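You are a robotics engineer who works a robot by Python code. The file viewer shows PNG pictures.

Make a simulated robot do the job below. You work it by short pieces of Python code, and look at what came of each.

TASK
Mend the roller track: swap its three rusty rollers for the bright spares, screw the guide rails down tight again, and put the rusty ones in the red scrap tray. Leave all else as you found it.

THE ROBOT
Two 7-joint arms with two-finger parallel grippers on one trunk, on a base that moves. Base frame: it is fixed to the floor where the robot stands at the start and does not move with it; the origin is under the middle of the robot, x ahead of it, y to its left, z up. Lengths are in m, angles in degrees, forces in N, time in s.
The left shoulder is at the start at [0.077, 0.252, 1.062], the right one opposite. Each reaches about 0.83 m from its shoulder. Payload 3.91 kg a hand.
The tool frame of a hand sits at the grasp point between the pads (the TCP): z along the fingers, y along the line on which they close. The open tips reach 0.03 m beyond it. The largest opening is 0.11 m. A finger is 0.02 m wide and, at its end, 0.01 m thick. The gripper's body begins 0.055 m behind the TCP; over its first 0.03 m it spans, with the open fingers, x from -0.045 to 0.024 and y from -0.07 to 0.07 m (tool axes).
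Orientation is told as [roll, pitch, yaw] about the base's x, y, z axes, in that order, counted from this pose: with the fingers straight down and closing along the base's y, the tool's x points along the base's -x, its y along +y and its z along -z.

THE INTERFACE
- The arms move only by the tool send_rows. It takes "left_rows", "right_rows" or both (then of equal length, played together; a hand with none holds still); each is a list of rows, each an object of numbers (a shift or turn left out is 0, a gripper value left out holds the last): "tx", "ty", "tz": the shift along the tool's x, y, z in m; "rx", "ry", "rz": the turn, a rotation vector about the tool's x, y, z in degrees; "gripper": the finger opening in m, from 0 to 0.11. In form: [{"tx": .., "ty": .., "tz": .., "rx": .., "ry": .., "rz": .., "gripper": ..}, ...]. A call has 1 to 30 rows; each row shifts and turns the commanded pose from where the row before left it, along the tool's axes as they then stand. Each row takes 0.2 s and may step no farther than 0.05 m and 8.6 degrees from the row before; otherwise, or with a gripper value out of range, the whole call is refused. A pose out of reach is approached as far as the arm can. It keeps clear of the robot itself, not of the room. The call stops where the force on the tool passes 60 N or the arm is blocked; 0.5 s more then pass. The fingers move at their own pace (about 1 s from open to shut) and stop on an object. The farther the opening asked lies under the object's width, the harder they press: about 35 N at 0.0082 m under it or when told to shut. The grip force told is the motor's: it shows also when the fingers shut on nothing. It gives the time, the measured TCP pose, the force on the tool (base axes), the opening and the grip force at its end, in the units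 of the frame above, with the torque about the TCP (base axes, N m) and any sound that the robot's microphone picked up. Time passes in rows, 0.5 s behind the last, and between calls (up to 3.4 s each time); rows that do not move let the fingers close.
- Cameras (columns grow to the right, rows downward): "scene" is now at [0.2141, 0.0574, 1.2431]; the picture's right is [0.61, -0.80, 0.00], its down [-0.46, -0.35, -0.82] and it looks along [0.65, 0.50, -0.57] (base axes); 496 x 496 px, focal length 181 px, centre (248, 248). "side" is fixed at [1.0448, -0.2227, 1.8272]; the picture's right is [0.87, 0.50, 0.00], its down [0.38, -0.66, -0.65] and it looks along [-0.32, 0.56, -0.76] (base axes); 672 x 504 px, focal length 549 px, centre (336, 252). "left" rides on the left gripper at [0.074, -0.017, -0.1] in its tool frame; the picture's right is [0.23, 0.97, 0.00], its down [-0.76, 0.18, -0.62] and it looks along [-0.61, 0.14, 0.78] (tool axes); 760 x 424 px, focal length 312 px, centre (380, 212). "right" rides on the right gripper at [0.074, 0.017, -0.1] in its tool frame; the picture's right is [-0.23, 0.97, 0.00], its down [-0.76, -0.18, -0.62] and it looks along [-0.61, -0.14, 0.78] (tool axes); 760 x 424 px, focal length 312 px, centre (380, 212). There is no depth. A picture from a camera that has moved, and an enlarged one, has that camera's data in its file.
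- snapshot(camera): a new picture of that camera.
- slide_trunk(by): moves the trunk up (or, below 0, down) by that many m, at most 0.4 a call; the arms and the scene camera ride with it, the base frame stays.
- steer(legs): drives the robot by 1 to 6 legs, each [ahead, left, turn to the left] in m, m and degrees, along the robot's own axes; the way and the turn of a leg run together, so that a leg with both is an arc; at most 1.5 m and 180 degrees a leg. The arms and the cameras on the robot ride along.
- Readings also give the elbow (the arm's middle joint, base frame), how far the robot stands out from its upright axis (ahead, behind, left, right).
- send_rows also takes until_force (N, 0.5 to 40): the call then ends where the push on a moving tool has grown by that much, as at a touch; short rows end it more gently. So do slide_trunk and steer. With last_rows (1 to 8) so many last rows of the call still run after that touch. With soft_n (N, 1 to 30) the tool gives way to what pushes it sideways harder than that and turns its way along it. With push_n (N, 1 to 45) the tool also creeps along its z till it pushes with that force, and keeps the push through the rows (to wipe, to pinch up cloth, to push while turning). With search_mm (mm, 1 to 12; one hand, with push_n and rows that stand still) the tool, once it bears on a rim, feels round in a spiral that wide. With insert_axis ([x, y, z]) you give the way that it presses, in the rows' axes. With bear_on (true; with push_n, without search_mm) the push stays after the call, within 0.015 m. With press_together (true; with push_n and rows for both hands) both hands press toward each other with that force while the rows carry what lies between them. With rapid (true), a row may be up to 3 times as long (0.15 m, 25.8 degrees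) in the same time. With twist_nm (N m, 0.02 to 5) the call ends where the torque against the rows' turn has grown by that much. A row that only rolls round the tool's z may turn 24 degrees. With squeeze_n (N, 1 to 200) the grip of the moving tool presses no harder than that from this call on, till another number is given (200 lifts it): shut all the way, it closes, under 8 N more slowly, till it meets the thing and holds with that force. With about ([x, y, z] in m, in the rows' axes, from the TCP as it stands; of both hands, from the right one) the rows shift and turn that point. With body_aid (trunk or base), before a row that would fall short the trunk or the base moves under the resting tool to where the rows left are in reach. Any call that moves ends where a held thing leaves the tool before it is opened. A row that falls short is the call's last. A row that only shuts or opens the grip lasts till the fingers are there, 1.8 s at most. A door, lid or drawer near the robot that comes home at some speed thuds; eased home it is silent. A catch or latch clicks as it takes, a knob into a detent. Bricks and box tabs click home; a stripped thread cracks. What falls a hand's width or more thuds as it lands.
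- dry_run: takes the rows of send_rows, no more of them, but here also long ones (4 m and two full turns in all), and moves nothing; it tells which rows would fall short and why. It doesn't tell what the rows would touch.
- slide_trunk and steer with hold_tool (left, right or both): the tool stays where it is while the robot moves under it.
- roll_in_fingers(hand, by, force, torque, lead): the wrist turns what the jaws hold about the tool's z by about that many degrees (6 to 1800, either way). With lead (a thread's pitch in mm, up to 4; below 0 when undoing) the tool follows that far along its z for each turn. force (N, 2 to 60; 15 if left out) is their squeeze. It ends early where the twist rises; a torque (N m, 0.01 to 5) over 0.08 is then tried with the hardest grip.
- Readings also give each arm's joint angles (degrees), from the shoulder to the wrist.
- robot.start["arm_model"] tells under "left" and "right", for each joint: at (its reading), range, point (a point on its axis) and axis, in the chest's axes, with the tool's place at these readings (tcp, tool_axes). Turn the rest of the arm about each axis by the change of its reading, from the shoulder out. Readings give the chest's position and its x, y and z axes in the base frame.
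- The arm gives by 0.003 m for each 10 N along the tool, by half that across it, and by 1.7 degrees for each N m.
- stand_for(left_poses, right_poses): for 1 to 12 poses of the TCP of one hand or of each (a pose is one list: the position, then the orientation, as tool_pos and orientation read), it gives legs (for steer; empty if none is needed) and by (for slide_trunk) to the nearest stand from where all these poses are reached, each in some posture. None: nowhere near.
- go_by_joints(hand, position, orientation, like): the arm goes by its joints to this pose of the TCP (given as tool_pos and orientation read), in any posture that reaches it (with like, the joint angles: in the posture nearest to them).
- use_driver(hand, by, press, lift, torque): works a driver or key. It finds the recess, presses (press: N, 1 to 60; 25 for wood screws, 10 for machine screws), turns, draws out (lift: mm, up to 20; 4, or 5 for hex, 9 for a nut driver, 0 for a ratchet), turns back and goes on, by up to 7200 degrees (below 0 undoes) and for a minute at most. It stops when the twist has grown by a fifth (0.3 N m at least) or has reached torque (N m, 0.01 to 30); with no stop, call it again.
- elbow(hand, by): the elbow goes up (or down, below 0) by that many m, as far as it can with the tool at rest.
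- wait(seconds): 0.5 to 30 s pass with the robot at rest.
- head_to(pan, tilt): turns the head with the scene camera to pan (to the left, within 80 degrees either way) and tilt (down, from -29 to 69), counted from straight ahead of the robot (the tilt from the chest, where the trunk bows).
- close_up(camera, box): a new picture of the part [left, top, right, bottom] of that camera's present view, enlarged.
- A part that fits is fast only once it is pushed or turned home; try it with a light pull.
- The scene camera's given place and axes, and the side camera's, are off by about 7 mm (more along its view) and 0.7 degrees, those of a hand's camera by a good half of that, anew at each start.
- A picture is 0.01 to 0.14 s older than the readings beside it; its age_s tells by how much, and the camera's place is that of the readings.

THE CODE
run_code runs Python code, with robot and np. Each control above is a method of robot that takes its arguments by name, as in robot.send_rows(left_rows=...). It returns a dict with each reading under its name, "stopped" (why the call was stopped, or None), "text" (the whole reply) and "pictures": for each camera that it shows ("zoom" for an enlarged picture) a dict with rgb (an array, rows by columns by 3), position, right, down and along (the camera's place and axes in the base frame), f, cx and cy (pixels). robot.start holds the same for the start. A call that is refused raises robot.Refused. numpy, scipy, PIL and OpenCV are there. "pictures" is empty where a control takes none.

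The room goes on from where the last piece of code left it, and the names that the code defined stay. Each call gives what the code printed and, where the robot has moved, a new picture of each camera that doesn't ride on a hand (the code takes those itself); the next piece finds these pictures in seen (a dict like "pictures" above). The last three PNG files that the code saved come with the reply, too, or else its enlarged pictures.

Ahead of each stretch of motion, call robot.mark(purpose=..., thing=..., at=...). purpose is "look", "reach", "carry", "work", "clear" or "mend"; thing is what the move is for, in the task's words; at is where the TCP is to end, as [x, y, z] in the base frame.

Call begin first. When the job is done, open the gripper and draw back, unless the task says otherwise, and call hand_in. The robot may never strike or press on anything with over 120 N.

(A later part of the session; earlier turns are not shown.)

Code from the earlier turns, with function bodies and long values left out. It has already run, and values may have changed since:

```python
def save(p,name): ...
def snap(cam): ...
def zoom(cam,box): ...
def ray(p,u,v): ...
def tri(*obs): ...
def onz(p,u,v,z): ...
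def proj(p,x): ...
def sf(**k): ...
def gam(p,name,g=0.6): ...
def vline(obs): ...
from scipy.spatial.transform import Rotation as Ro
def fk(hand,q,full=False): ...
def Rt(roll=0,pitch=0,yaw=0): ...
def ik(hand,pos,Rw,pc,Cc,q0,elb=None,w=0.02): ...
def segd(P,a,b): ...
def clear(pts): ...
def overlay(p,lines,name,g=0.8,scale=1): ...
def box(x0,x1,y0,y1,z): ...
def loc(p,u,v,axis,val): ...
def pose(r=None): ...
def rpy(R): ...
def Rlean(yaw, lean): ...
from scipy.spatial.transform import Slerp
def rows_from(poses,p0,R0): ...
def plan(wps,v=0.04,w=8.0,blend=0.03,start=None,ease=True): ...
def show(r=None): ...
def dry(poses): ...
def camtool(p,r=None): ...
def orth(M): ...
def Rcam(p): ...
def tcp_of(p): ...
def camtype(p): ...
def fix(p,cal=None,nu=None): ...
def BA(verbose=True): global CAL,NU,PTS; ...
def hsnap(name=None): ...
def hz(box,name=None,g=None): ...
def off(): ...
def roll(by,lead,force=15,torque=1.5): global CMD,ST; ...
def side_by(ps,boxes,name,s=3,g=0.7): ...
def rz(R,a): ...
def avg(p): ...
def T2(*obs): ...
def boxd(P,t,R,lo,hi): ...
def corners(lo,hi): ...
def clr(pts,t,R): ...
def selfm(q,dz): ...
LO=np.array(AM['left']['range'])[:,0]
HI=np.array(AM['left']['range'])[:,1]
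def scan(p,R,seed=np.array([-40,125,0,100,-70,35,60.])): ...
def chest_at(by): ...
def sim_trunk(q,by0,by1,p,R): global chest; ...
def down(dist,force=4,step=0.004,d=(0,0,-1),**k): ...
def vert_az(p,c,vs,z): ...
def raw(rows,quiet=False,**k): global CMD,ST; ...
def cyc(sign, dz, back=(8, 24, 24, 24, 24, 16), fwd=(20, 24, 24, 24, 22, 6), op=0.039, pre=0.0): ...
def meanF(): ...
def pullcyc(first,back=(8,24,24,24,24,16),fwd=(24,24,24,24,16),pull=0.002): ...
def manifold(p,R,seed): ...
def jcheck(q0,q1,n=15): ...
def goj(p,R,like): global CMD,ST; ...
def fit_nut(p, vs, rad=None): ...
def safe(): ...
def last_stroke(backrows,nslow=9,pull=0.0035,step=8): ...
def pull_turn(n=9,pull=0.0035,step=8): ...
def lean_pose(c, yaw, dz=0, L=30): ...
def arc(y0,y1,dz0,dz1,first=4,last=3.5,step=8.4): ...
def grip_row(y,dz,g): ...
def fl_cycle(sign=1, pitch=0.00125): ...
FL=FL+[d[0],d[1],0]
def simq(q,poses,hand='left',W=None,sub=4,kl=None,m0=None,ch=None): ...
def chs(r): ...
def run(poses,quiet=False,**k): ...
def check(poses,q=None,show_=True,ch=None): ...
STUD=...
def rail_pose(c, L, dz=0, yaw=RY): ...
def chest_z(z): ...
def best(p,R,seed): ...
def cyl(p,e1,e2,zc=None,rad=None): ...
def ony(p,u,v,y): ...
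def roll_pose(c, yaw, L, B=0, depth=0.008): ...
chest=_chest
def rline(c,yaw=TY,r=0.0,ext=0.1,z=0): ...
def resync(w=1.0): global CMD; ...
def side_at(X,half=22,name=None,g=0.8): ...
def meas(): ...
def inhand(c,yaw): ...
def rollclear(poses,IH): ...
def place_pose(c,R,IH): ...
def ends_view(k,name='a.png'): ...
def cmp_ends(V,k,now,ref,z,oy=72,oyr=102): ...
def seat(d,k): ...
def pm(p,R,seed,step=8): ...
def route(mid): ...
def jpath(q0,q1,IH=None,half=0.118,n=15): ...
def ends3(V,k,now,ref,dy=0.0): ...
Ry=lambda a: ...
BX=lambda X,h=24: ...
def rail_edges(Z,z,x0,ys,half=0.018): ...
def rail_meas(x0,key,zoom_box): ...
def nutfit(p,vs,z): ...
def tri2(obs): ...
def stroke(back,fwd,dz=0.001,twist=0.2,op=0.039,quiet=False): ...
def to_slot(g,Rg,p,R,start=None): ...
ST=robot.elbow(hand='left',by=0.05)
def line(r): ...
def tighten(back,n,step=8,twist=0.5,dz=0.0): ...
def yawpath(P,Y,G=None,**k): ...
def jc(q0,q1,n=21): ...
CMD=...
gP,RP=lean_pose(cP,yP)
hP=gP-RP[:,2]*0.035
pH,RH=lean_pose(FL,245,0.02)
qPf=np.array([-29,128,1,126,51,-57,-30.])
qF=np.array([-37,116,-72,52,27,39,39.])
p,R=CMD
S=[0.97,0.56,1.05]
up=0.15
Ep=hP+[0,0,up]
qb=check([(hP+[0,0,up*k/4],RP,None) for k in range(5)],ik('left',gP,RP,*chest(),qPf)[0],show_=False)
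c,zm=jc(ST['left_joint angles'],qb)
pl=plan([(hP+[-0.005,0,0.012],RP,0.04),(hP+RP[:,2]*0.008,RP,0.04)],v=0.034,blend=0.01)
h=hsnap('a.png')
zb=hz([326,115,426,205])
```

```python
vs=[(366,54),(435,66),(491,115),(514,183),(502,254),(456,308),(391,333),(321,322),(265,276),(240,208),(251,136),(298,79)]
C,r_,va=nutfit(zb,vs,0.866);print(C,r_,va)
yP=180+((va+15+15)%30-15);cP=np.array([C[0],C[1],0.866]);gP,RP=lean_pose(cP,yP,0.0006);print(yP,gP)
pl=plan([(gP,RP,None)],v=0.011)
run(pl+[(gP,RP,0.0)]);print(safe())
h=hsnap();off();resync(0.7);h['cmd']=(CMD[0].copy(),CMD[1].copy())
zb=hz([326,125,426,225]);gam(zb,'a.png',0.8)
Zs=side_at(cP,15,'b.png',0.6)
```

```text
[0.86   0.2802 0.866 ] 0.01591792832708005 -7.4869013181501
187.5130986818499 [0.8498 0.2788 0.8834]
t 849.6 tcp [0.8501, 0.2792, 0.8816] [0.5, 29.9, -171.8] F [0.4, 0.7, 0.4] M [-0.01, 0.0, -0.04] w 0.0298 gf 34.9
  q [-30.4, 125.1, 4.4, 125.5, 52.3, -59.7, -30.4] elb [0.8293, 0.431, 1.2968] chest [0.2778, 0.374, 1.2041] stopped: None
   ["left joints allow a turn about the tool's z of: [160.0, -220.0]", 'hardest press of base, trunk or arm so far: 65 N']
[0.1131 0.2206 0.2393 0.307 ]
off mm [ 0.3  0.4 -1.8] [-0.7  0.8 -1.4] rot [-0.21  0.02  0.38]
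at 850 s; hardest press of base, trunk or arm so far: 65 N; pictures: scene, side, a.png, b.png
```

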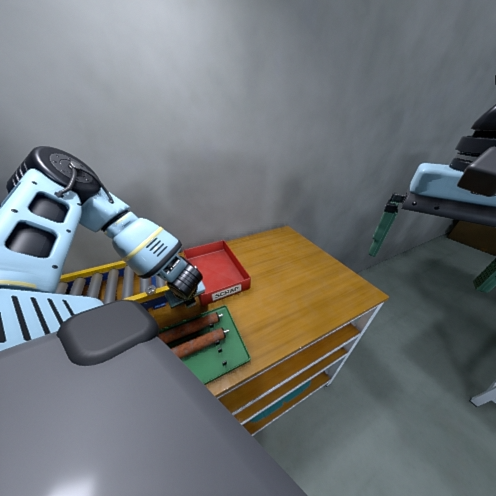

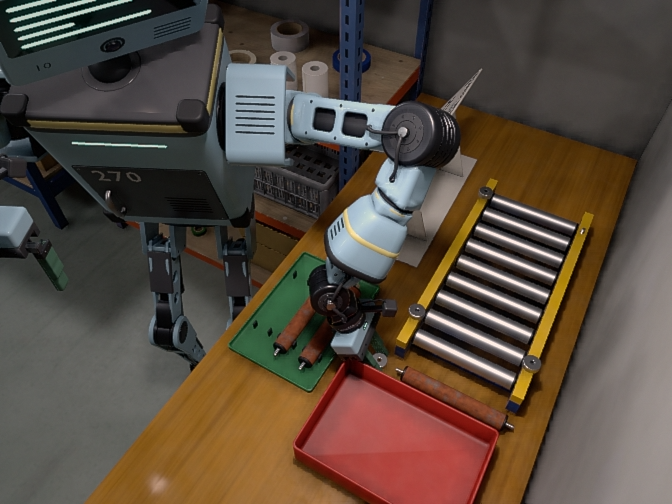

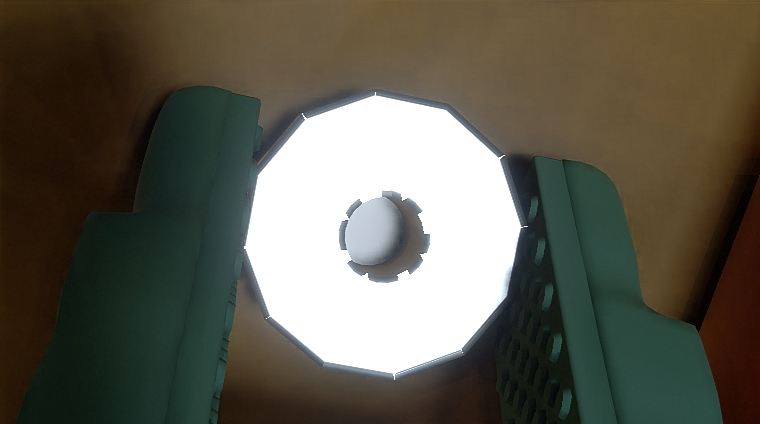

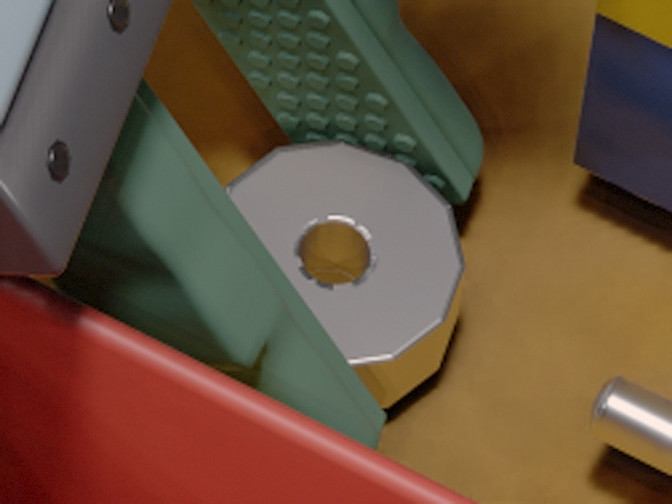

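```python
X,e=tri2([(zb,385,235.5),(Zs,336,252)]);print(X,e);t,R=meas();IHn=R.T@(X-t);AXn=R.T@np.array([0,0,1.]);print(IHn,AXn,RP.T@(cP-lean_pose(cP,yP)[0]))
zbP=zb
p,R=CMD;qn=np.array(ST['left_joint angles'])
res=[]
Es=[]
for d in ([-0.03,-0.02,0.08],[-0.06,-0.05,0.08],[-0.06,-0.05,0.12],[-0.1,-0.12,0.10],[-0.1,-0.12,0.14]):
    qe=check([(pH+np.array(d)*k/6,RH,None) for k in range(7)],ik('left',pH,RH,*chest(),qF)[0],show_=False);Es.append((d,qe))
for S in ([0.84,0.28,1.07],[0.90,0.36,1.07],[0.93,0.45,1.06],[0.93,0.45,1.10],[0.98,0.50,1.08]):
    pl=plan([(p+[-0.008,0,0.06],R,None),(np.array([0.85,0.29,1.0]),R,None),(np.array(S),R,None)],v=0.038);o=simq(qn,pl);qa=o[-1][0]
    cm=min(clr(pts,P[0],P[1])[:3].min() for (qq,pts,e),P in zip(o,pl));mg=np.minimum(qa-LO,HI-qa).min()
    for d,qe in Es:
        c,zm=jc(qa,qe);print(S,d,qa.round(),round(mg),qe.round(),c.round(3),round(zm,3),round(cm,3))
```

```text
[0.8606 0.2805 0.8657] [array([-0.3,  5.6]), array([4.9, 1.2])]
[0.0016 0.0004 0.0195] [ 0.4989  0.0056 -0.8667] [0.0006 0.     0.0197]
[0.84, 0.28, 1.07] [-0.03, -0.02, 0.08] [ 12. 133.  -6. 134.  84. -64. -55.] 10 [-26. 129. -84.  68.  28.  39.  33.] [0.089 0.198 0.231 0.044] 0.921 0.117
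[0.84, 0.28, 1.07] [-0.06, -0.05, 0.08] [ 12. 133.  -6. 134.  84. -64. -55.] 10 [-25. 137. -82.  81.  29.  34.  32.] [0.086 0.189 0.231 0.078] 0.926 0.117
[0.84, 0.28, 1.07] [-0.06, -0.05, 0.12] [ 12. 133.  -6. 134.  84. -64. -55.] 10 [-23. 139. -86.  80.  28.  38.  31.] [0.092 0.188 0.231 0.073] 0.941 0.117
[0.84, 0.28, 1.07] [-0.1, -0.12, 0.1] [ 12. 133.  -6. 134.  84. -64. -55.] 10 [  3. 144. -70.  96. -37.  33.  85.] [0.118 0.151 0.231 0.119] 0.998 0.117
[0.84, 0.28, 1.07] [-0.1, -0.12, 0.14] [ 12. 133.  -6. 134.  84. -64. -55.] 10 [ 15. 145. -68.  94. -50.  44.  91.] [0.139 0.159 0.223 0.122] 1.04 0.117
[0.9, 0.36, 1.07] [-0.03, -0.02, 0.08] [ 28. 136. -32. 132.  81. -53. -69.] 11 [-26. 129. -84.  68.  28.  39.  33.] [0.085 0.138 0.201 0.048] 0.954 0.117
[0.9, 0.36, 1.07] [-0.06, -0.05, 0.08] [ 28. 136. -32. 132.  81. -53. -69.] 11 [-25. 137. -82.  81.  29.  34.  32.] [0.082 0.137 0.201 0.08 ] 0.959 0.117
[0.9, 0.36, 1.07] [-0.06, -0.05, 0.12] [ 28. 136. -32. 132.  81. -53. -69.] 11 [-23. 139. -86.  80.  28.  38.  31.] [0.087 0.136 0.201 0.076] 0.976 0.117
[0.9, 0.36, 1.07] [-0.1, -0.12, 0.1] [ 28. 136. -32. 132.  81. -53. -69.] 11 [  3. 144. -70.  96. -37.  33.  85.] [0.109 0.138 0.201 0.118] 1.01 0.117
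[0.9, 0.36, 1.07] [-0.1, -0.12, 0.14] [ 28. 136. -32. 132.  81. -53. -69.] 11 [ 15. 145. -68.  94. -50.  44.  91.] [0.123 0.138 0.201 0.125] 1.044 0.117
[0.93, 0.45, 1.06] [-0.03, -0.02, 0.08] [ 34. 143. -54. 130.  77. -37. -79.] 4 [-26. 129. -84.  68.  28.  39.  33.] [0.085 0.079 0.171 0.054] 0.986 0.079
[0.93, 0.45, 1.06] [-0.06, -0.05, 0.08] [ 34. 143. -54. 130.  77. -37. -79.] 4 [-25. 137. -82.  81.  29.  34.  32.] [0.085 0.079 0.171 0.085] 0.991 0.079
[0.93, 0.45, 1.06] [-0.06, -0.05, 0.12] [ 34. 143. -54. 130.  77. -37. -79.] 4 [-23. 139. -86.  80.  28.  38.  31.] [0.085 0.079 0.171 0.083] 1.008 0.079
[0.93, 0.45, 1.06] [-0.1, -0.12, 0.1] [ 34. 143. -54. 130.  77. -37. -79.] 4 [  3. 144. -70.  96. -37.  33.  85.] [0.085 0.079 0.171 0.126] 1.021 0.079
[0.93, 0.45, 1.06] [-0.1, -0.12, 0.14] [ 34. 143. -54. 130.  77. -37. -79.] 4 [ 15. 145. -68.  94. -50.  44.  91.] [0.085 0.079 0.171 0.126] 1.034 0.079
[0.93, 0.45, 1.1] [-0.03, -0.02, 0.08] [ 41. 145. -52. 129.  87. -43. -90.] 2 [-26. 129. -84.  68.  28.  39.  33.] [0.101 0.095 0.142 0.042] 1.003 0.093
[0.93, 0.45, 1.1] [-0.06, -0.05, 0.08] [ 41. 145. -52. 129.  87. -43. -90.] 2 [-25. 137. -82.  81.  29.  34.  32.] [0.101 0.095 0.142 0.074] 1.007 0.093
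[0.93, 0.45, 1.1] [-0.06, -0.05, 0.12] [ 41. 145. -52. 129.  87. -43. -90.] 2 [-23. 139. -86.  80.  28.  38.  31.] [0.101 0.095 0.142 0.072] 1.031 0.093
[0.93, 0.45, 1.1] [-0.1, -0.12, 0.1] [ 41. 145. -52. 129.  87. -43. -90.] 2 [  3. 144. -70.  96. -37.  33.  85.] [0.101 0.095 0.142 0.112] 1.03 0.093
[0.93, 0.45, 1.1] [-0.1, -0.12, 0.14] [ 41. 145. -52. 129.  87. -43. -90.] 2 [ 15. 145. -68.  94. -50.  44.  91.] [0.101 0.095 0.142 0.12 ] 1.062 0.093
[0.98, 0.5, 1.08] [-0.03, -0.02, 0.08] [  38.  143.  -62.  119.   90.  -33. -100.] 4 [-26. 129. -84.  68.  28.  39.  33.] [0.105 0.109 0.155 0.038] 1.013 0.094
[0.98, 0.5, 1.08] [-0.06, -0.05, 0.08] [  38.  143.  -62.  119.   90.  -33. -100.] 4 [-25. 137. -82.  81.  29.  34.  32.] [0.105 0.109 0.155 0.068] 1.016 0.094
[0.98, 0.5, 1.08] [-0.06, -0.05, 0.12] [  38.  143.  -62.  119.   90.  -33. -100.] 4 [-23. 139. -86.  80.  28.  38.  31.] [0.105 0.109 0.155 0.066] 1.043 0.094
[0.98, 0.5, 1.08] [-0.1, -0.12, 0.1] [  38.  143.  -62.  119.   90.  -33. -100.] 4 [  3. 144. -70.  96. -37.  33.  85.] [0.105 0.109 0.155 0.098] 1.032 0.094
[0.98, 0.5, 1.08] [-0.1, -0.12, 0.14] [  38.  143.  -62.  119.   90.  -33. -100.] 4 [ 15. 145. -68.  94. -50.  44.  91.] [0.105 0.109 0.155 0.102] 1.054 0.094
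at 850 s; hardest press of base, trunk or arm so far: 65 N; pictures: none, as the robot has not moved
```

```python
pT,RT=lean_pose(FL,245,0.005)
robot.mark(purpose='carry',thing='thumb nut for the far left stud',at=[float(a) for a in pT])
S=np.array([0.912,0.395,1.07])
pl=plan([(p+[-0.008,0,0.06],R,None),(np.array([0.85,0.29,1.0]),R,None),(S,R,None)],v=0.038);check(pl)
run(pl);print(safe())
d,qe=Es[0];E=pH+np.array(d)
c,zm=jc(ST['left_joint angles'],qe);print(c,zm)
if c.min()>0.035 and zm>0.957:
    goj(E,RH,qe);print(safe())
    h=hsnap('a.png');off()
    pl=plan([(pH+[0,0,0.012],RH,None),(pH,RH,None)],v=0.028,blend=0.01);check(pl)
    Zs=side_at(np.array([*STUD['FL'],0.93]),15,'b.png',0.6)
```

```text
n 9 clear [0.117 0.11  0.186 0.245] at [0 8 8 8] ens [0.117, 0.102, 0.097] err 0.0 q [ 32. 139. -41. 132.  80. -47. -74.] elb [0.711 0.592 1.435] margin J2 8
t 851.9 tcp [0.9131, 0.3957, 1.0667] [0.5, 29.8, -171.8] F [0.3, 0.3, -0.4] M [0.0, 0.04, -0.02] w 0.0298 gf 35.0
  q [38.3, 134.1, -42.8, 131.3, 78.0, -53.3, -75.7] elb [0.7214, 0.6182, 1.4087] chest [0.2779, 0.3737, 1.2036] stopped: None
   ["left joints allow a turn about the tool's z of: [100.0, -250.0]", 'hardest press of base, trunk or arm so far: 65 N']
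[0.1116 0.1096 0.1749 0.2438]
[0.0757 0.109  0.1749 0.0498] 0.9605006457463845
Traceback (most recent call last):
  File "code232", line 10, in <module>
    goj(E,RH,qe);print(safe())
    ~~~^^^^^^^^^
  File "code68", line 4, in goj
    r=robot.go_by_joints(hand='left',position=[float(a) for a in p],orientation=[float(a) for a in rpy(R)],like=[float(a) for a in like]);ST=r;show(r)
Refused: it found no way there; nothing moved
at 852 s; hardest press of base, trunk or arm so far: 65 N; pictures: scene, side
```

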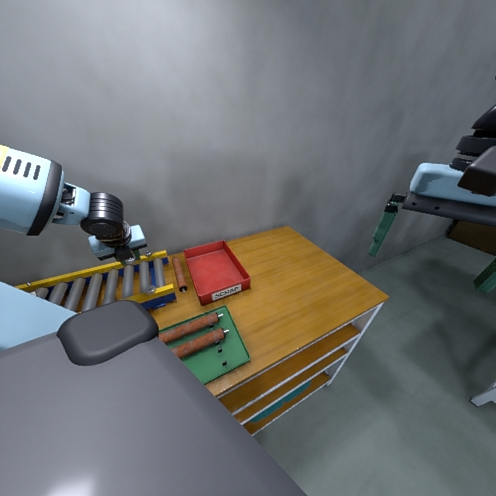

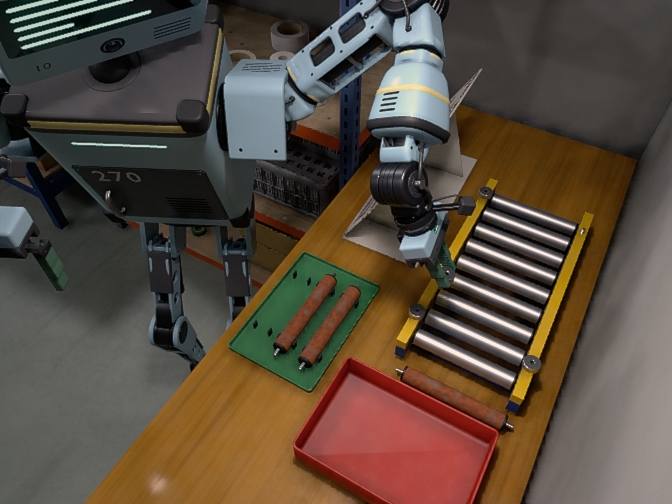

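```python
def jc2(q0,q1,n=21):
    pw,Cw=chest();C=[];P=[];T=[]
    for s in np.linspace(0,1,n):
        q=np.array(q0)*(1-s)+np.array(q1)*s;t,R,pts,_=fk('left',q,True)
        P.append(Cw@(t+0.03*R[:,2])+pw);T.append(Cw@t+pw);C.append(clr((Cw@pts.T).T+pw,Cw@t+pw,Cw@R))
    T=np.array(T);return np.array(C).min(0),np.array(P)[:,2].min(),min(T[0,2],T[-1,2])-T[:,2].min()
qn=np.array(ST['left_joint angles']);res=[]
for qF_ in ([-37,116,-72,52,27,39,39.],[-27,115,-70,52,8,38,48.]):
  for d in ([0,0,0.02],[0,0,0.035],[-0.02,-0.01,0.035],[-0.04,-0.03,0.04],[-0.06,-0.05,0.045],[-0.06,-0.08,0.045],[-0.04,-0.10,0.045],[-0.02,-0.15,0.05],[-0.02,-0.2,0.06]):
    qe=check([(pH+np.array(d)*k/6,RH,None) for k in range(7)],ik('left',pH,RH,*chest(),np.array(qF_))[0],show_=False)
    c,zm,dip=jc2(qn,qe);print(qF_[0],d,qe.round(),c.round(3),'tips',round(zm,3),'dip',round(dip,3))
for qF_ in ([-37,116,-72,52,27,39,39.],[-27,115,-70,52,8,38,48.],[-18,113,-70,52,-5,38,54.]):
    q0=ik('left',*lean_pose(FL,245),*chest(),np.array(qF_))[0];print(q0.round(),end=' ');check(arc(245,155,0,0),q0)
```

```text
-37 [0, 0, 0.02] [-36. 118. -75.  53.  27.  41.  38.] [0.079 0.109 0.175 0.018] tips 0.925 dip 0.045
-37 [0, 0, 0.035] [-34. 119. -77.  53.  27.  42.  37.] [0.079 0.109 0.175 0.018] tips 0.934 dip 0.052
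-37 [-0.02, -0.01, 0.035] [-31. 124. -78.  63.  28.  37.  35.] [0.075 0.109 0.175 0.04 ] tips 0.936 dip 0.049
-37 [-0.04, -0.03, 0.04] [-29. 129. -79.  72.  28.  33.  34.] [0.072 0.109 0.175 0.062] tips 0.943 dip 0.047
-37 [-0.06, -0.05, 0.045] [-27. 134. -78.  81.  29.  30.  33.] [0.071 0.109 0.175 0.082] tips 0.95 dip 0.045
-37 [-0.06, -0.08, 0.045] [-30. 138. -76.  83.  29.  30.  36.] [0.076 0.109 0.175 0.084] tips 0.957 dip 0.039
-37 [-0.04, -0.1, 0.045] [-34. 138. -74.  78.  28.  34.  40.] [0.082 0.109 0.175 0.066] tips 0.961 dip 0.034
-37 [-0.02, -0.15, 0.05] [-39. 141. -70.  74.  27.  39.  46.] [0.092 0.109 0.175 0.046] tips 0.976 dip 0.024
-37 [-0.02, -0.2, 0.06] [-35. 145. -65.  75.  14.  40.  59.] [0.102 0.109 0.175 0.046] tips 0.992 dip 0.017
-27 [0, 0, 0.02] [-24. 116. -73.  53.   9.  39.  47.] [0.083 0.109 0.175 0.011] tips 0.933 dip 0.037
-27 [0, 0, 0.035] [-22. 118. -76.  53.   9.  40.  46.] [0.084 0.109 0.175 0.011] tips 0.943 dip 0.042
-27 [-0.02, -0.01, 0.035] [-20. 122. -77.  63.  10.  35.  45.] [0.079 0.109 0.175 0.033] tips 0.945 dip 0.04
-27 [-0.04, -0.03, 0.04] [-19. 128. -77.  72.  10.  31.  46.] [0.077 0.109 0.175 0.055] tips 0.952 dip 0.039
-27 [-0.06, -0.05, 0.045] [-19. 133. -77.  81.  10.  28.  46.] [0.076 0.109 0.175 0.076] tips 0.958 dip 0.037
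-27 [-0.06, -0.08, 0.045] [-22. 136. -74.  83.  10.  28.  49.] [0.08  0.109 0.175 0.079] tips 0.962 dip 0.032
-27 [-0.04, -0.1, 0.045] [-25. 136. -71.  78.  10.  32.  52.] [0.086 0.109 0.175 0.062] tips 0.965 dip 0.029
-27 [-0.02, -0.15, 0.05] [-31. 139. -66.  74.  10.  37.  58.] [0.097 0.109 0.175 0.046] tips 0.977 dip 0.023
-27 [-0.02, -0.2, 0.06] [-33. 144. -64.  75.  10.  40.  62.] [0.103 0.109 0.175 0.046] tips 0.992 dip 0.017
[-42. 115. -67.  51.  25.  38.  41.] n 12 clear [0.046 0.252 0.18  0.029] at [11  3 10  0] ens [0.046, 0.046, 0.054] err 0.0 q [  56.  106. -122.   41.   28.   49.  -76.] elb [0.786 0.653 1.241] margin J3 25
[-31. 113. -66.  51.   7.  37.  50.] n 12 clear [0.036 0.252 0.164 0.029] at [11  3 10  0] ens [0.036, 0.036, 0.05] err 0.0 q [  74.  109. -121.   41.    4.   47.  -67.] elb [0.771 0.676 1.234] margin J3 26
[-22. 111. -66.  51.  -7.  37.  56.] n 12 clear [0.03  0.252 0.155 0.029] at [11  3 10  0] ens [0.03, 0.03, 0.046] err 0.0 q [  83.  111. -120.   41.   -9.   47.  -61.] elb [0.763 0.686 1.226] margin J3 27
at 852 s; hardest press of base, trunk or arm so far: 65 N; pictures: none, as the robot has not moved
```

```python
d=np.array([-0.04,-0.095,0.045]);E=pH+d
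qe=check([(pH+d*k/6,RH,None) for k in range(7)],ik('left',pH,RH,*chest(),np.array([-37,116,-72,52,27,39,39.]))[0],show_=False);print(qe.round(),jc2(qn,qe))
goj(E,RH,qe);print(safe())
h=hsnap('a.png');off();resync(0.6)
Z0F=side_at(np.array([*STUD['FL'],0.93]),15,'b.png',0.6)
pl=plan([(pH+[-0.003,-0.007,0.016],RH,None),(pH,RH,None)],v=0.028,blend=0.01);check(pl)
```

```text
[-33. 137. -74.  78.  28.  34.  40.] (array([0.0814, 0.109 , 0.1749, 0.0655]), np.float64(0.9601376117647829), np.float64(0.03526281782989271))
Traceback (most recent call last):
  File "code234", line 4, in <module>
    goj(E,RH,qe);print(safe())
    ~~~^^^^^^^^^
  File "code68", line 4, in goj
    r=robot.go_by_joints(hand='left',position=[float(a) for a in p],orientation=[float(a) for a in rpy(R)],like=[float(a) for a in like]);ST=r;show(r)
Refused: it found no way there; nothing moved
at 852 s; hardest press of base, trunk or arm so far: 65 N; pictures: scene, side
```

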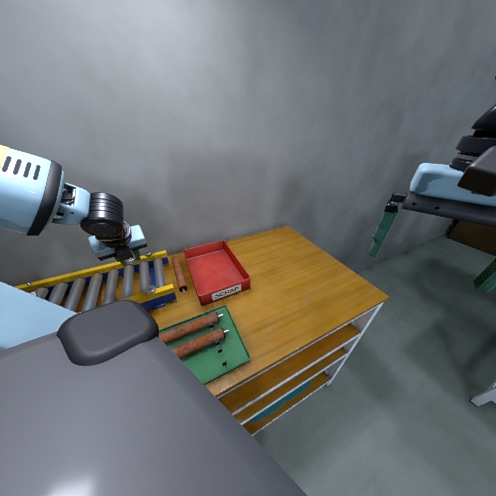

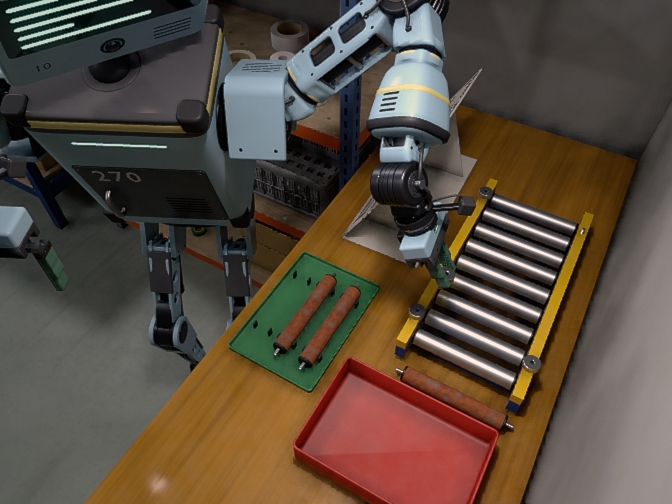

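```python
jpath(qn,qe)
p,R=CMD
# by rows, staying in this wrist posture, or passing the wrist's straight position
for ye in (245,200,155):
    pe,Re=lean_pose(FL,ye,0.02)
    sl=Slerp([0,1],Ro.from_matrix([R,Re]))
    pl=plan([(np.array([1.03,0.6,1.05]),sl(0.7).as_matrix(),None),(pe+[-0.003,-0.007,0.016],Re,None),(pe,Re,None)],v=0.036);print(ye,end=' ');check(pl)
```

```text
[0.914 0.397 1.067] [   1.   30. -172.] [0.112 0.109 0.175 0.243]
[0.94  0.405 1.053] [   5.   31. -164.] [0.103 0.112 0.187 0.222]
[0.965 0.416 1.039] [   9.   31. -156.] [0.095 0.119 0.199 0.193]
[0.988 0.43  1.026] [  13.   31. -150.] [0.089 0.129 0.209 0.168]
[1.009 0.446 1.015] [  16.   31. -144.] [0.084 0.141 0.218 0.145]
[1.027 0.464 1.005] [  18.   30. -140.] [0.082 0.153 0.226 0.125]
[1.042 0.484 0.997] [  20.   30. -136.] [0.082 0.165 0.231 0.108]
[1.055 0.505 0.991] [  20.   28. -133.] [0.084 0.176 0.235 0.094]
[1.066 0.526 0.987] [  20.   27. -130.] [0.088 0.186 0.238 0.083]
[1.073 0.548 0.986] [  18.   26. -128.] [0.094 0.194 0.239 0.075]
[1.078 0.571 0.987] [  16.   25. -126.] [0.101 0.199 0.24  0.069]
[1.081 0.593 0.99 ] [  13.   25. -123.] [0.109 0.203 0.24  0.066]
[1.082 0.614 0.997] [   9.   26. -121.] [0.116 0.205 0.24  0.065]
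[1.081 0.635 1.007] [   5.   27. -118.] [0.122 0.207 0.24  0.067]
[1.079 0.654 1.021] [   0.   30. -115.] [0.127 0.21  0.24  0.066]
245 n 14 clear [0.077 0.093 0.163 0.026] at [13  2  3 13] ens [0.075, 0.062, 0.075] err 0.0 q [ 47. 107. -82.  52. 107. -53. -99.] elb [0.796 0.632 1.26 ] margin J2 11
200 n 14 clear [0.048 0.092 0.135 0.045] at [13  2  7 13] ens [0.043, 0.028, 0.045] err 0.0 q [  73.  118. -100.   64.  111.  -34. -149.] elb [0.746 0.694 1.27 ] margin J2 9
155 n 14 clear [-0.063  0.092  0.066  0.031] at [10  1 10 13] ens [-0.013, -0.02, -0.031] err 0.1423 q [ 105.  129. -102.   79.   86.  -41. -170.] elb [0.683 0.753 1.208] margin J7 2
at 852 s; hardest press of base, trunk or arm so far: 65 N; pictures: none, as the robot has not moved
```

```python
cands=[]
for qF_,d in [([-32,115,-71,52,17,38,44.],[-0.03,-0.13,0.05]),([-27,115,-70,52,8,38,48.],[-0.04,-0.10,0.045]),([-27,115,-70,52,8,38,48.],[-0.04,-0.10,0.07]),([-27,115,-70,52,8,38,48.],[-0.03,-0.15,0.06])]:
    d=np.array(d);qe=check([(pH+d*k/6,RH,None) for k in range(7)],ik('left',pH,RH,*chest(),np.array(qF_))[0],show_=False);cands.append((pH+d,RH,qe))
for E,R_,qe in cands:
    c,zm,dip=jc2(qn,qe);print(E.round(3),qe.round(),c.round(3),round(zm,3),round(dip,3))
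    if c.min()<0.04 or zm<0.955: continue
    try:
        goj(E,R_,qe);print('went',safe());break
    except robot.Refused as ex: print(ex)
```

```text
[1.089 0.619 1.026] [-32. 139. -70.  76.  18.  35.  50.] [0.091 0.109 0.175 0.055] 0.973 0.027
it found no way there; nothing moved
[1.079 0.649 1.021] [-25. 136. -71.  78.  10.  32.  52.] [0.086 0.109 0.175 0.062] 0.965 0.029
it found no way there; nothing moved
[1.079 0.649 1.046] [-23. 138. -73.  78.  10.  34.  51.] [0.088 0.109 0.175 0.061] 0.981 0.039
it found no way there; nothing moved
[1.089 0.599 1.036] [-29. 141. -68.  77.  10.  36.  57.] [0.096 0.109 0.175 0.055] 0.983 0.026
it found no way there; nothing moved
at 852 s; hardest press of base, trunk or arm so far: 65 N; pictures: scene, side
```

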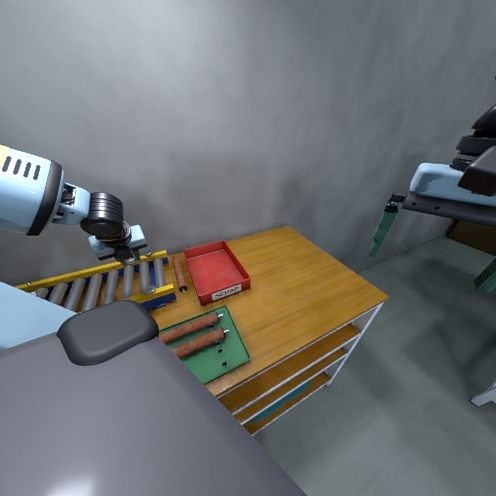

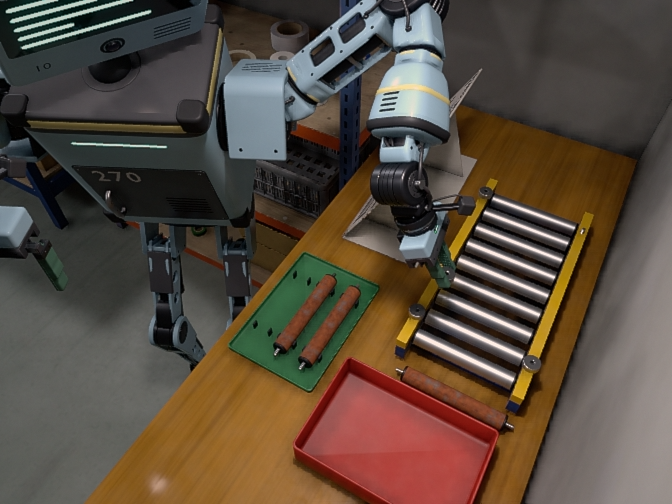

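```python
cands=[]
q245=ik('left',pH,RH,*chest(),np.array([-37,116,-72,52,27,39,39.]))[0]
for E in ([1.04,0.70,1.03],[1.0,0.70,1.04],[1.0,0.62,1.04],[0.97,0.66,1.05],[1.04,0.76,1.03]):
    for ye in (245,215,185):
        Re=Rlean(ye,30);E=np.array(E)
        back=plan([(pH+[-0.004,-0.003,0.016],RH,None),(E,Re,None)],v=0.035,start=(pH,RH));o=simq(q245,back);qe=o[-1][0]
        cm=min(clr(pts,P[0],P[1]).min() for (qq,pts,e),P in zip(o,back));mg=np.minimum(qe-LO,HI-qe).min()
        c,zm,dip=jc2(qn,qe);print(E,ye,qe.round(),round(mg),c.round(3),round(zm,3),round(dip,3),round(cm,3));cands.append((E,Re,qe,c,zm,dip,mg))
```

```text
[1.04 0.7  1.03] 245 [-24. 137. -80.  86.  29.  28.  31.] 10 [0.069 0.109 0.175 0.1  ] 0.955 0.049 0.031
[1.04 0.7  1.03] 215 [  4. 135. -85.  93.  21.  13.  -3.] 12 [0.068 0.108 0.175 0.102] 0.982 0.024 0.031
[1.04 0.7  1.03] 185 [ 32. 134. -93.  92.   8.  14. -33.] 13 [0.076 0.109 0.175 0.098] 1.004 0.0 0.031
[1.   0.7  1.04] 245 [-19. 141. -83.  97.  30.  22.  26.] 6 [0.064 0.105 0.175 0.133] 0.961 0.053 0.031
[1.   0.7  1.04] 215 [  9. 140. -88. 103.  19.   8.  -5.] 7 [0.066 0.104 0.175 0.133] 0.991 0.024 0.031
[1.   0.7  1.04] 185 [ 36. 140. -95. 101.   5.  11. -33.] 7 [0.076 0.108 0.157 0.126] 1.014 0.0 0.031
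[1.   0.62 1.04] 245 [ -5. 145. -70. 101. -32.  24.  86.] 2 [0.088 0.109 0.175 0.129] 0.985 0.027 0.03
[1.   0.62 1.04] 215 [  5. 145. -76. 109. -37.   7.  58.] 2 [0.078 0.109 0.175 0.134] 1.002 0.012 0.03
[1.   0.62 1.04] 185 [ 24. 142. -83. 110.   5.   5. -22.] 5 [0.074 0.108 0.175 0.144] 1.014 0.001 0.03
[0.97 0.66 1.05] 245 [  6. 145. -77. 107. -46.  23.  92.] 2 [0.081 0.102 0.175 0.141] 0.991 0.032 0.03
[0.97 0.66 1.05] 215 [ 28. 145. -83. 113. -82.  18.  89.] 2 [0.073 0.093 0.175 0.152] 1.01 0.013 0.03
[0.97 0.66 1.05] 185 [ 30. 145. -91. 112.  21.   6. -45.] 2 [0.065 0.095 0.169 0.163] 1.017 0.003 0.031
[1.04 0.76 1.03] 245 [-19. 129. -87.  80.  30.  29.  25.] 18 [0.062 0.109 0.175 0.093] 0.943 0.061 0.03
[1.04 0.76 1.03] 215 [ 12. 130. -94.  86.  23.  16. -10.] 17 [0.066 0.108 0.175 0.092] 0.977 0.029 0.031
[1.04 0.76 1.03] 185 [  40.  132. -102.   83.   12.   20.  -41.] 15 [0.078 0.109 0.159 0.083] 1.004 0.0 0.031
at 852 s; hardest press of base, trunk or arm so far: 65 N; pictures: none, as the robot has not moved
```

```python
for i in (13,14,1,2):
    E,R_,qe,c,zm,dip,mg=cands[i];print(E,np.round(rpy(R_)),qe.round())
    try:
        goj(E,R_,qe);print('went',safe());break
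    except robot.Refused as ex: print(ex)
pl=plan([(pH+[-0.004,-0.003,0.016],RH,None),(pH,RH,None)],v=0.028,blend=0.01);check(pl)
```

```text
[1.04 0.76 1.03] [   0.   30. -145.] [ 12. 130. -94.  86.  23.  16. -10.]
it found no way there; nothing moved
[1.04 0.76 1.03] [   0.   30. -175.] [  40.  132. -102.   83.   12.   20.  -41.]
it found no way there; nothing moved
[1.04 0.7  1.03] [   0.   30. -145.] [  4. 135. -85.  93.  21.  13.  -3.]
it found no way there; nothing moved
[1.04 0.7  1.03] [   0.   30. -175.] [ 32. 134. -93.  92.   8.  14. -33.]
it found no way there; nothing moved
n 17 clear [0.077 0.091 0.164 0.026] at [16  3  4 16] ens [0.075, 0.061, 0.075] err 0.0 q [ 47. 107. -82.  52. 107. -53. -99.] elb [0.796 0.632 1.26 ] margin J2 12
at 852 s; hardest press of base, trunk or arm so far: 65 N; pictures: scene, side
```

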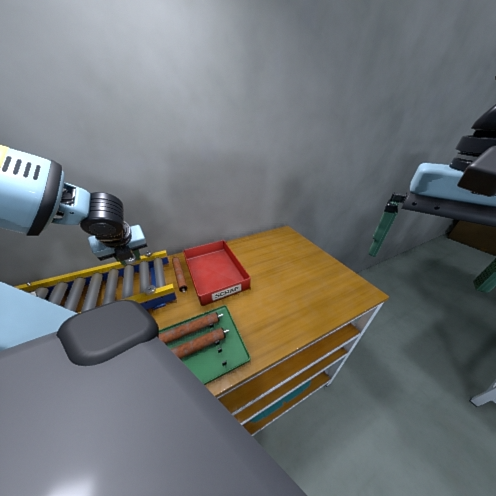

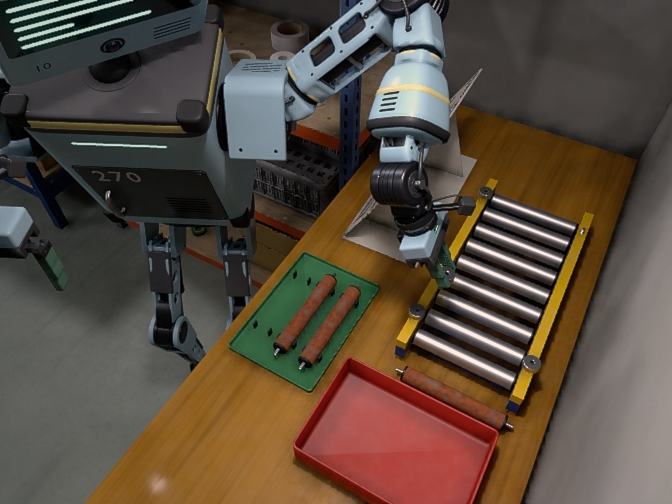

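```python
pw,Cw=chest()
def wpose(q):
    t,R=fk('left',np.array(q,float));return Cw@t+pw,Cw@R
def evalpath(pl,q0,kl=0,m0=15):
    o=simq(q0,pl,kl=kl,m0=m0);Q=np.array([x[0] for x in o]);C=np.array([clr(pts,P[0],P[1]) for (qq,pts,e),P in zip(o,pl)])
    dq=np.abs(np.diff(np.vstack([q0,Q]),axis=0)).max()
    return Q,C.min(0),np.minimum(Q-LO,HI-Q).min(),dq,max(x[2] for x in o)
for i in (13,14,1,2,0,12):
    E,R_,qe=cands[i][:3]
    wp=[wpose(qn*(1-s)+qe*s) for s in (0.25,0.5,0.75)]
    pl=plan([(a,b,None) for a,b in wp]+[(E,R_,None),(pH+[-0.004,-0.003,0.016],RH,None),(pH,RH,None)],v=0.034,w=6.5,blend=0.02)
    for kl,m0 in ((0,15),(2,15)):
        Q,c,mg,dq,er=evalpath(pl,qn,kl,m0);print(i,len(pl),Q[-1].round(),c.round(3),'margin',round(mg),'dq',round(dq),round(er,4))
```

```text
13 20 [  40.  107.  -80.   52.  112.  -51. -100.] [0.055 0.104 0.14  0.026] margin 13 dq 14 0.0
13 20 [  41.  107.  -80.   52.  111.  -51. -100.] [0.055 0.104 0.138 0.026] margin 14 dq 13 0.0
14 25 [-55. 119. -74.  52.  50.  45.  30.] [0.062 0.108 0.145 0.026] margin 11 dq 12 0.0
14 25 [-54. 119. -73.  52.  48.  44.  30.] [0.063 0.108 0.142 0.026] margin 12 dq 12 0.0
1 18 [  41.  107.  -80.   52.  111.  -51. -100.] [0.054 0.105 0.155 0.026] margin 13 dq 12 0.0
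1 18 [  42.  107.  -81.   52.  111.  -52. -100.] [0.054 0.105 0.153 0.026] margin 14 dq 11 0.0
2 23 [-57. 119. -74.  52.  53.  46.  28.] [0.059 0.108 0.148 0.026] margin 9 dq 13 0.0
2 23 [-55. 119. -74.  52.  49.  45.  30.] [0.062 0.108 0.146 0.026] margin 11 dq 14 0.0
0 17 [ 46. 107. -82.  52. 107. -53. -99.] [0.05  0.105 0.169 0.026] margin 14 dq 11 0.0
0 17 [ 47. 107. -82.  52. 107. -53. -99.] [0.049 0.105 0.167 0.026] margin 14 dq 11 0.0
12 18 [ 46. 107. -82.  52. 108. -53. -99.] [0.047 0.104 0.161 0.026] margin 14 dq 10 0.0
12 18 [ 47. 107. -82.  52. 107. -53. -99.] [0.047 0.104 0.159 0.026] margin 14 dq 10 0.0
at 852 s; hardest press of base, trunk or arm so far: 65 N; pictures: none, as the robot has not moved
```

```python
import time
rng=np.random.default_rng(1);t0=time.time();out=[]
def mkpath(x):
    A=np.array(x[:3]);RA=Rlean(x[3],x[4]);B=np.array(x[5:8]);RB=Rlean(x[8],x[9])
    return plan([(A,RA,None),(B,RB,None),(pH+[-0.003,-0.002,0.014],RH,None),(pH,RH,None)],v=0.036,w=7,blend=0.02)
lo_=np.array([0.98,0.48,1.03,170,15,1.03,0.68,1.01,175,20]);hi_=np.array([1.07,0.62,1.07,215,42,1.09,0.77,1.05,225,40])
while time.time()-t0<50:
    x=rng.uniform(lo_,hi_);pl=mkpath(x)
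    o=simq(qn,pl,kl=1,m0=15);Q=np.array([a[0] for a in o])
    if Q[-1,5]<0: continue
    mg=np.minimum(Q-LO,HI-Q).min();dq=np.abs(np.diff(np.vstack([qn,Q]),axis=0)).max()
    out.append((abs(Q[-1,0]+38)/6+len(pl)/3+max(0,12-mg)/2+max(0,dq-14)/3,x,len(pl),Q[-1].round(),round(mg),round(dq)))
out.sort(key=lambda a:a[0]);print(len(out))
for a in out[:8]:
    print(round(a[0],1),a[1].round(3),a[2:])
    pl=mkpath(a[1])
    for q0,kl,m0 in ((qn,0,15),(qn,2,15),(qn,2,25),(selfm(qn,-0.01)[0],1,15)):
        Q,c,mg,dq,er=evalpath(pl,q0,kl,m0);print('    ',Q[-1].round(),c.round(3),round(mg),round(dq))
```

```text
2
14.3 [  0.989   0.484   1.067 181.735  38.308   1.04    0.759   1.028 176.446  39.781] (23, array([-56., 119., -74.,  52.,  51.,  45.,  29.]), 6, 17)
     [-57. 119. -74.  52.  53.  46.  29.] [0.06  0.097 0.117 0.026] 6 16
     [ 59. 107. -86.  52.  99. -57. -98.] [0.026 0.097 0.044 0.026] 2 26
     [ 64. 107. -88.  52.  96. -58. -98.] [0.022 0.097 0.039 0.026] 3 15
     [-56. 119. -74.  52.  51.  45.  29.] [0.06  0.097 0.102 0.026] 6 17
14.7 [  1.048   0.519   1.049 214.133  40.965   1.073   0.729   1.021 183.033  39.399] (22, array([-56., 119., -74.,  52.,  52.,  45.,  29.]), 10, 23)
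     [-59. 119. -74.  52.  55.  46.  28.] [0.058 0.107 0.159 0.026] 7 21
     [-55. 119. -74.  52.  50.  45.  30.] [0.061 0.107 0.155 0.026] 11 24
     [ 45. 107. -81.  52. 109. -52. -99.] [0.053 0.107 0.101 0.026] 14 25
     [-56. 119. -74.  52.  52.  45.  29.] [0.06  0.107 0.154 0.026] 10 23
at 852 s; hardest press of base, trunk or arm so far: 65 N; pictures: none, as the robot has not moved
```

```python
def hpath(q0,qg,step=9.0,N=40):
    q=np.array(q0,float);Q=[]
    for it in range(N*4):
        t,Rr,pts,axs=fk('left',q,True);J=np.vstack([np.cross(axs,t-pts).T,0.3*axs.T]);n=np.linalg.svd(J)[2][-1]
        d=qg-q;d=d-n*(n@d);L=np.linalg.norm(d)
        if L<1: break
        q=q+d/L*min(L,step/4);Q.append(q.copy())
    return np.array(Q)
best_=[]
for qg in ([40,132,-102,83,12,20,-41],[35,128,-100,78,30,25,-45],[35,125,-102,70,35,30,-50],[45,125,-100,72,25,30,-45],[30,128,-92,78,40,25,-40],[50,128,-100,80,20,25,-30],[25,128,-95,76,45,25,-35],[55,125,-100,75,10,25,-20]):
    Qh=hpath(qn,np.array(qg,float));idx=np.linspace(0,len(Qh)-1,6).round().astype(int)[1:]
    wp=[wpose(Qh[i]) for i in idx]
    pl=plan([(a,b,None) for a,b in wp]+[(pH+[-0.003,-0.002,0.014],RH,None),(pH,RH,None)],v=0.034,w=7,blend=0.02)
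    print(qg,len(pl),Qh[-1].round(),wp[-1][0].round(3),np.round(rpy(wp[-1][1])),'zmin',round(min(P[0][2] for P in pl[:-3]),3))
    for q0,kl,m0 in ((qn,0,15),(qn,2,15),(qn,2,25),(selfm(qn,-0.01)[0],1,15)):
        Q,c,mg,dq,er=evalpath(pl,q0,kl,m0);print('    ',Q[-1].round(),c.round(3),round(mg),round(dq))
```

```text
[40, 132, -102, 83, 12, 20, -41] 25 [  26.  130. -102.   83.   39.   26.  -59.] [1.035 0.762 1.031] [   0.   28. -174.] zmin 0.997
     [-50. 118. -73.  52.  43.  43.  32.] [0.057 0.108 0.133 0.026] 13 12
     [-51. 118. -73.  52.  44.  43.  32.] [0.057 0.108 0.132 0.026] 14 12
     [-47. 118. -72.  52.  38.  42.  34.] [0.05  0.108 0.118 0.026] 14 14
     [-51. 118. -73.  52.  44.  43.  32.] [0.057 0.108 0.131 0.026] 14 12
[35, 128, -100, 78, 30, 25, -45] 23 [  24.  127. -100.   78.   47.   30.  -55.] [1.069 0.737 1.031] [  11.   30. -164.] zmin 0.998
     [-51. 118. -73.  52.  44.  43.  32.] [0.061 0.108 0.148 0.026] 13 13
     [-51. 118. -73.  52.  44.  43.  32.] [0.061 0.108 0.147 0.026] 14 13
     [-47. 118. -72.  52.  38.  42.  34.] [0.053 0.108 0.132 0.026] 14 23
     [-51. 118. -73.  52.  45.  43.  31.] [0.06  0.108 0.146 0.026] 14 13
[35, 125, -102, 70, 35, 30, -50] 24 [  26.  124. -102.   70.   48.   34.  -57.] [1.093 0.753 1.044] [  12.   33. -166.] zmin 1.0
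     [-50. 118. -73.  52.  43.  43.  32.] [0.065 0.109 0.155 0.026] 13 12
     [-51. 118. -73.  52.  44.  43.  32.] [0.065 0.109 0.154 0.026] 14 13
     [-47. 118. -72.  52.  38.  42.  34.] [0.057 0.109 0.139 0.026] 14 18
     [-51. 118. -73.  52.  44.  43.  32.] [0.065 0.109 0.152 0.026] 14 13
[45, 125, -100, 72, 25, 30, -45] 24 [  32.  124. -100.   72.   43.   35.  -55.] [1.092 0.713 1.029] [  19.   31. -165.] zmin 0.997
     [-48. 118. -72.  52.  40.  42.  33.] [0.067 0.11  0.147 0.026] 13 12
     [-49. 118. -72.  52.  41.  42.  33.] [0.067 0.11  0.147 0.026] 14 12
     [-46. 118. -72.  52.  37.  41.  34.] [0.06  0.11  0.136 0.026] 14 15
     [-49. 118. -72.  52.  41.  42.  33.] [0.067 0.11  0.146 0.026] 14 12
[30, 128, -92, 78, 40, 25, -40] 22 [ 21. 128. -92.  78.  54.  30. -48.] [1.105 0.681 1.051] [  24.   30. -151.] zmin 1.003
     [-52. 118. -73.  52.  45.  43.  31.] [0.064 0.109 0.152 0.026] 13 14
     [-52. 118. -73.  52.  46.  43.  31.] [0.064 0.109 0.151 0.026] 14 14
     [-47. 118. -72.  52.  38.  42.  34.] [0.057 0.109 0.137 0.026] 14 28
     [-52. 118. -73.  52.  46.  44.  31.] [0.064 0.109 0.15  0.026] 14 15
[50, 128, -100, 80, 20, 25, -30] 23 [ 34. 126. -99.  80.  43.  32. -44.] [1.067 0.695 1.015] [  27.   23. -151.] zmin 0.995
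     [-46. 118. -72.  52.  38.  42.  34.] [0.058 0.109 0.133 0.026] 13 12
     [-47. 118. -72.  52.  38.  42.  34.] [0.057 0.109 0.132 0.026] 14 12
     [-46. 117. -72.  52.  37.  41.  35.] [0.05  0.109 0.122 0.026] 14 15
     [-47. 118. -72.  52.  38.  42.  34.] [0.057 0.109 0.132 0.026] 14 12
[25, 128, -95, 76, 45, 25, -35] 22 [ 17. 128. -95.  76.  57.  30. -41.] [1.103 0.72  1.06 ] [  23.   30. -143.] zmin 1.007
     [-52. 118. -73.  52.  45.  43.  31.] [0.062 0.107 0.152 0.026] 13 14
     [-52. 118. -73.  52.  46.  43.  31.] [0.062 0.107 0.151 0.026] 14 15
     [ 44. 107. -81.  52. 109. -52. -99.] [0.053 0.107 0.102 0.026] 14 34
     [-52. 118. -73.  52.  46.  44.  31.] [0.061 0.107 0.149 0.026] 14 15
[55, 125, -100, 75, 10, 25, -20] 23 [ 36. 123. -99.  75.  39.  32. -37.] [1.084 0.695 1.008] [  27.   22. -149.] zmin 0.994
     [-44. 117. -72.  52.  33.  41.  36.] [0.059 0.11  0.134 0.026] 13 11
     [-44. 117. -72.  52.  34.  41.  36.] [0.058 0.11  0.133 0.026] 14 11
     [-45. 117. -72.  52.  35.  41.  35.] [0.052 0.11  0.126 0.026] 14 14
     [-44. 117. -72.  52.  34.  41.  36.] [0.058 0.11  0.133 0.026] 14 11
at 852 s; hardest press of base, trunk or arm so far: 65 N; pictures: none, as the robot has not moved
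```

```python
h=hsnap();off();resync(0.7)
Qh=hpath(qn,np.array([54,125,-100,75,12,26,-22.]));idx=np.linspace(0,len(Qh)-1,6).round().astype(int)[1:]
wp=[wpose(Qh[i]) for i in idx]
plA=plan([(a,b,None) for a,b in wp],v=0.034,w=7,blend=0.02)
qa=check(plA);print(dry(plA))
run(plA);print(safe())
h=hsnap('a.png');off();resync(0.7)
plB=plan([(pH+[-0.003,-0.002,0.014],RH,None),(pH,RH,None)],v=0.03,w=7,blend=0.012);check(plB)
Z0F=side_at(np.array([*STUD['FL'],0.93]),15,'b.png',0.6)
```

```text
off mm [ 1.1  0.7 -3.3] [ 0.3  0.3 -3.4] rot [-0.03  0.05  0.  ]
n 15 clear [0.059 0.11  0.135 0.035] at [8 0 8 9] ens [0.059, 0.052, 0.057] err 0.0 q [ 33. 123. -99.  75.  42.  34. -40.] elb [0.761 0.63  1.349] margin J2 13
every row is in reach
t 855.3 tcp [1.084, 0.6932, 1.0109] [27.5, 22.2, -150.1] F [0.5, -0.5, -0.4] M [0.03, 0.02, 0.02] w 0.0298 gf 34.7
  q [32.9, 123.2, -98.7, 74.4, 42.3, 34.6, -39.4] elb [0.7588, 0.6285, 1.35] chest [0.277, 0.3727, 1.2035] stopped: None
   ["left joints allow a turn about the tool's z of: [190.0, -220.0]", 'hardest press of base, trunk or arm so far: 65 N']
[0.0888 0.2103 0.1844 0.0757]
off mm [1.  0.2 2.2] [1.4 0.9 2.7] rot [0.18 0.1  0.15]
n 10 clear [0.07  0.212 0.189 0.026] at [9 0 0 9] ens [0.07, 0.07, 0.077] err 0.0 q [-44. 117. -72.  51.  34.  41.  36.] elb [0.842 0.494 1.243] margin J1 22
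at 855 s; hardest press of base, trunk or arm so far: 65 N; pictures: scene, side, a.png, b.png
```

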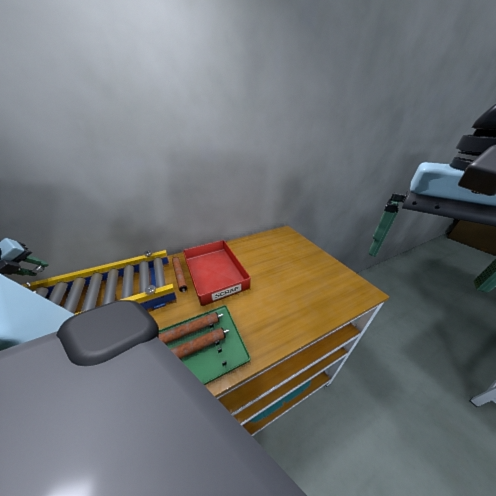

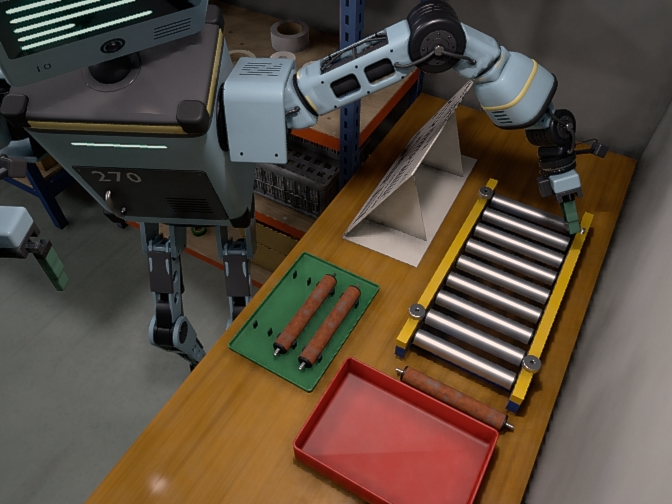

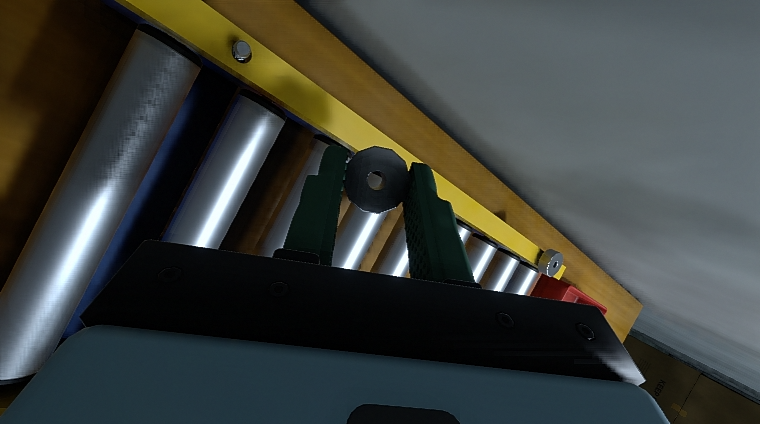

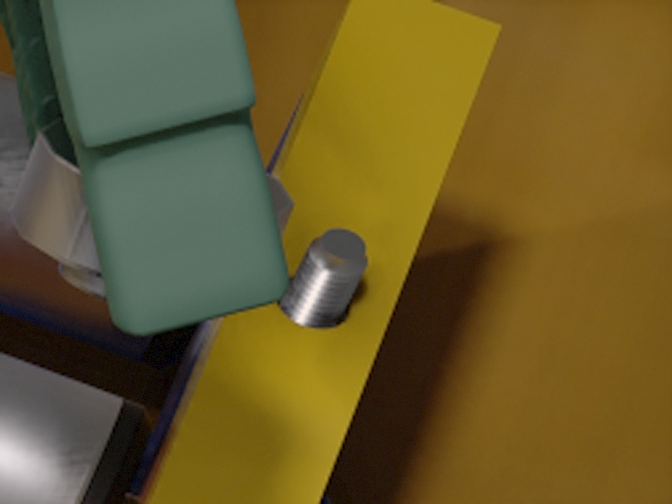

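```python
h['cmd']=(CMD[0].copy(),CMD[1].copy())
print('stud',onz(fix(Z0F),343,243,0.932),onz(fix(h),242,47,0.932),tri2([(Z0F,343,243),(h,242,47)]),FL)
pHn=FL+[0,0,0.02]-RH@IHn
plB=plan([(pHn+[-0.003,-0.002,0.014],RH,None),(pHn,RH,None)],v=0.03,w=7,blend=0.012)
run(plB);print(safe())
h=hsnap();off();resync();h['cmd']=(CMD[0].copy(),CMD[1].copy())
zb=hz([326,125,426,225]);gam(zb,'a.png',0.5)
Zs=side_at(FL+[0,0,0.01],16,'b.png',0.5)
side_by([zbP,zb],[(180,0,580,424)]*2,'c.png',2,0.6)
```

```text
stud [1.1243 0.7578 0.932 ] [1.1247 0.7573 0.932 ] (array([1.1244, 0.7573, 0.9325]), [array([1.3, 0.2]), array([-0.1,  0.3])]) [1.1235 0.7581 0.9392]
t 857.8 tcp [1.1188, 0.7491, 0.9766] [-0.1, 29.8, -115.3] F [-0.9, -0.2, -1.5] M [0.0, 0.01, 0.0] w 0.0298 gf 35.2
  q [-42.6, 116.8, -71.9, 51.8, 32.7, 40.7, 35.8] elb [0.8414, 0.4956, 1.2434] chest [0.277, 0.3726, 1.2035] stopped: None
   ["left joints allow a turn about the tool's z of: [240.0, -140.0]", 'hardest press of base, trunk or arm so far: 65 N']
[0.0712 0.2584 0.238  0.0264]
off mm [0.3 0.9 1.3] [0.7 0.8 1.2] rot [-0.12  0.13 -0.18]
at 858 s; hardest press of base, trunk or arm so far: 65 N; pictures: scene, side, a.png, b.png, c.png
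```

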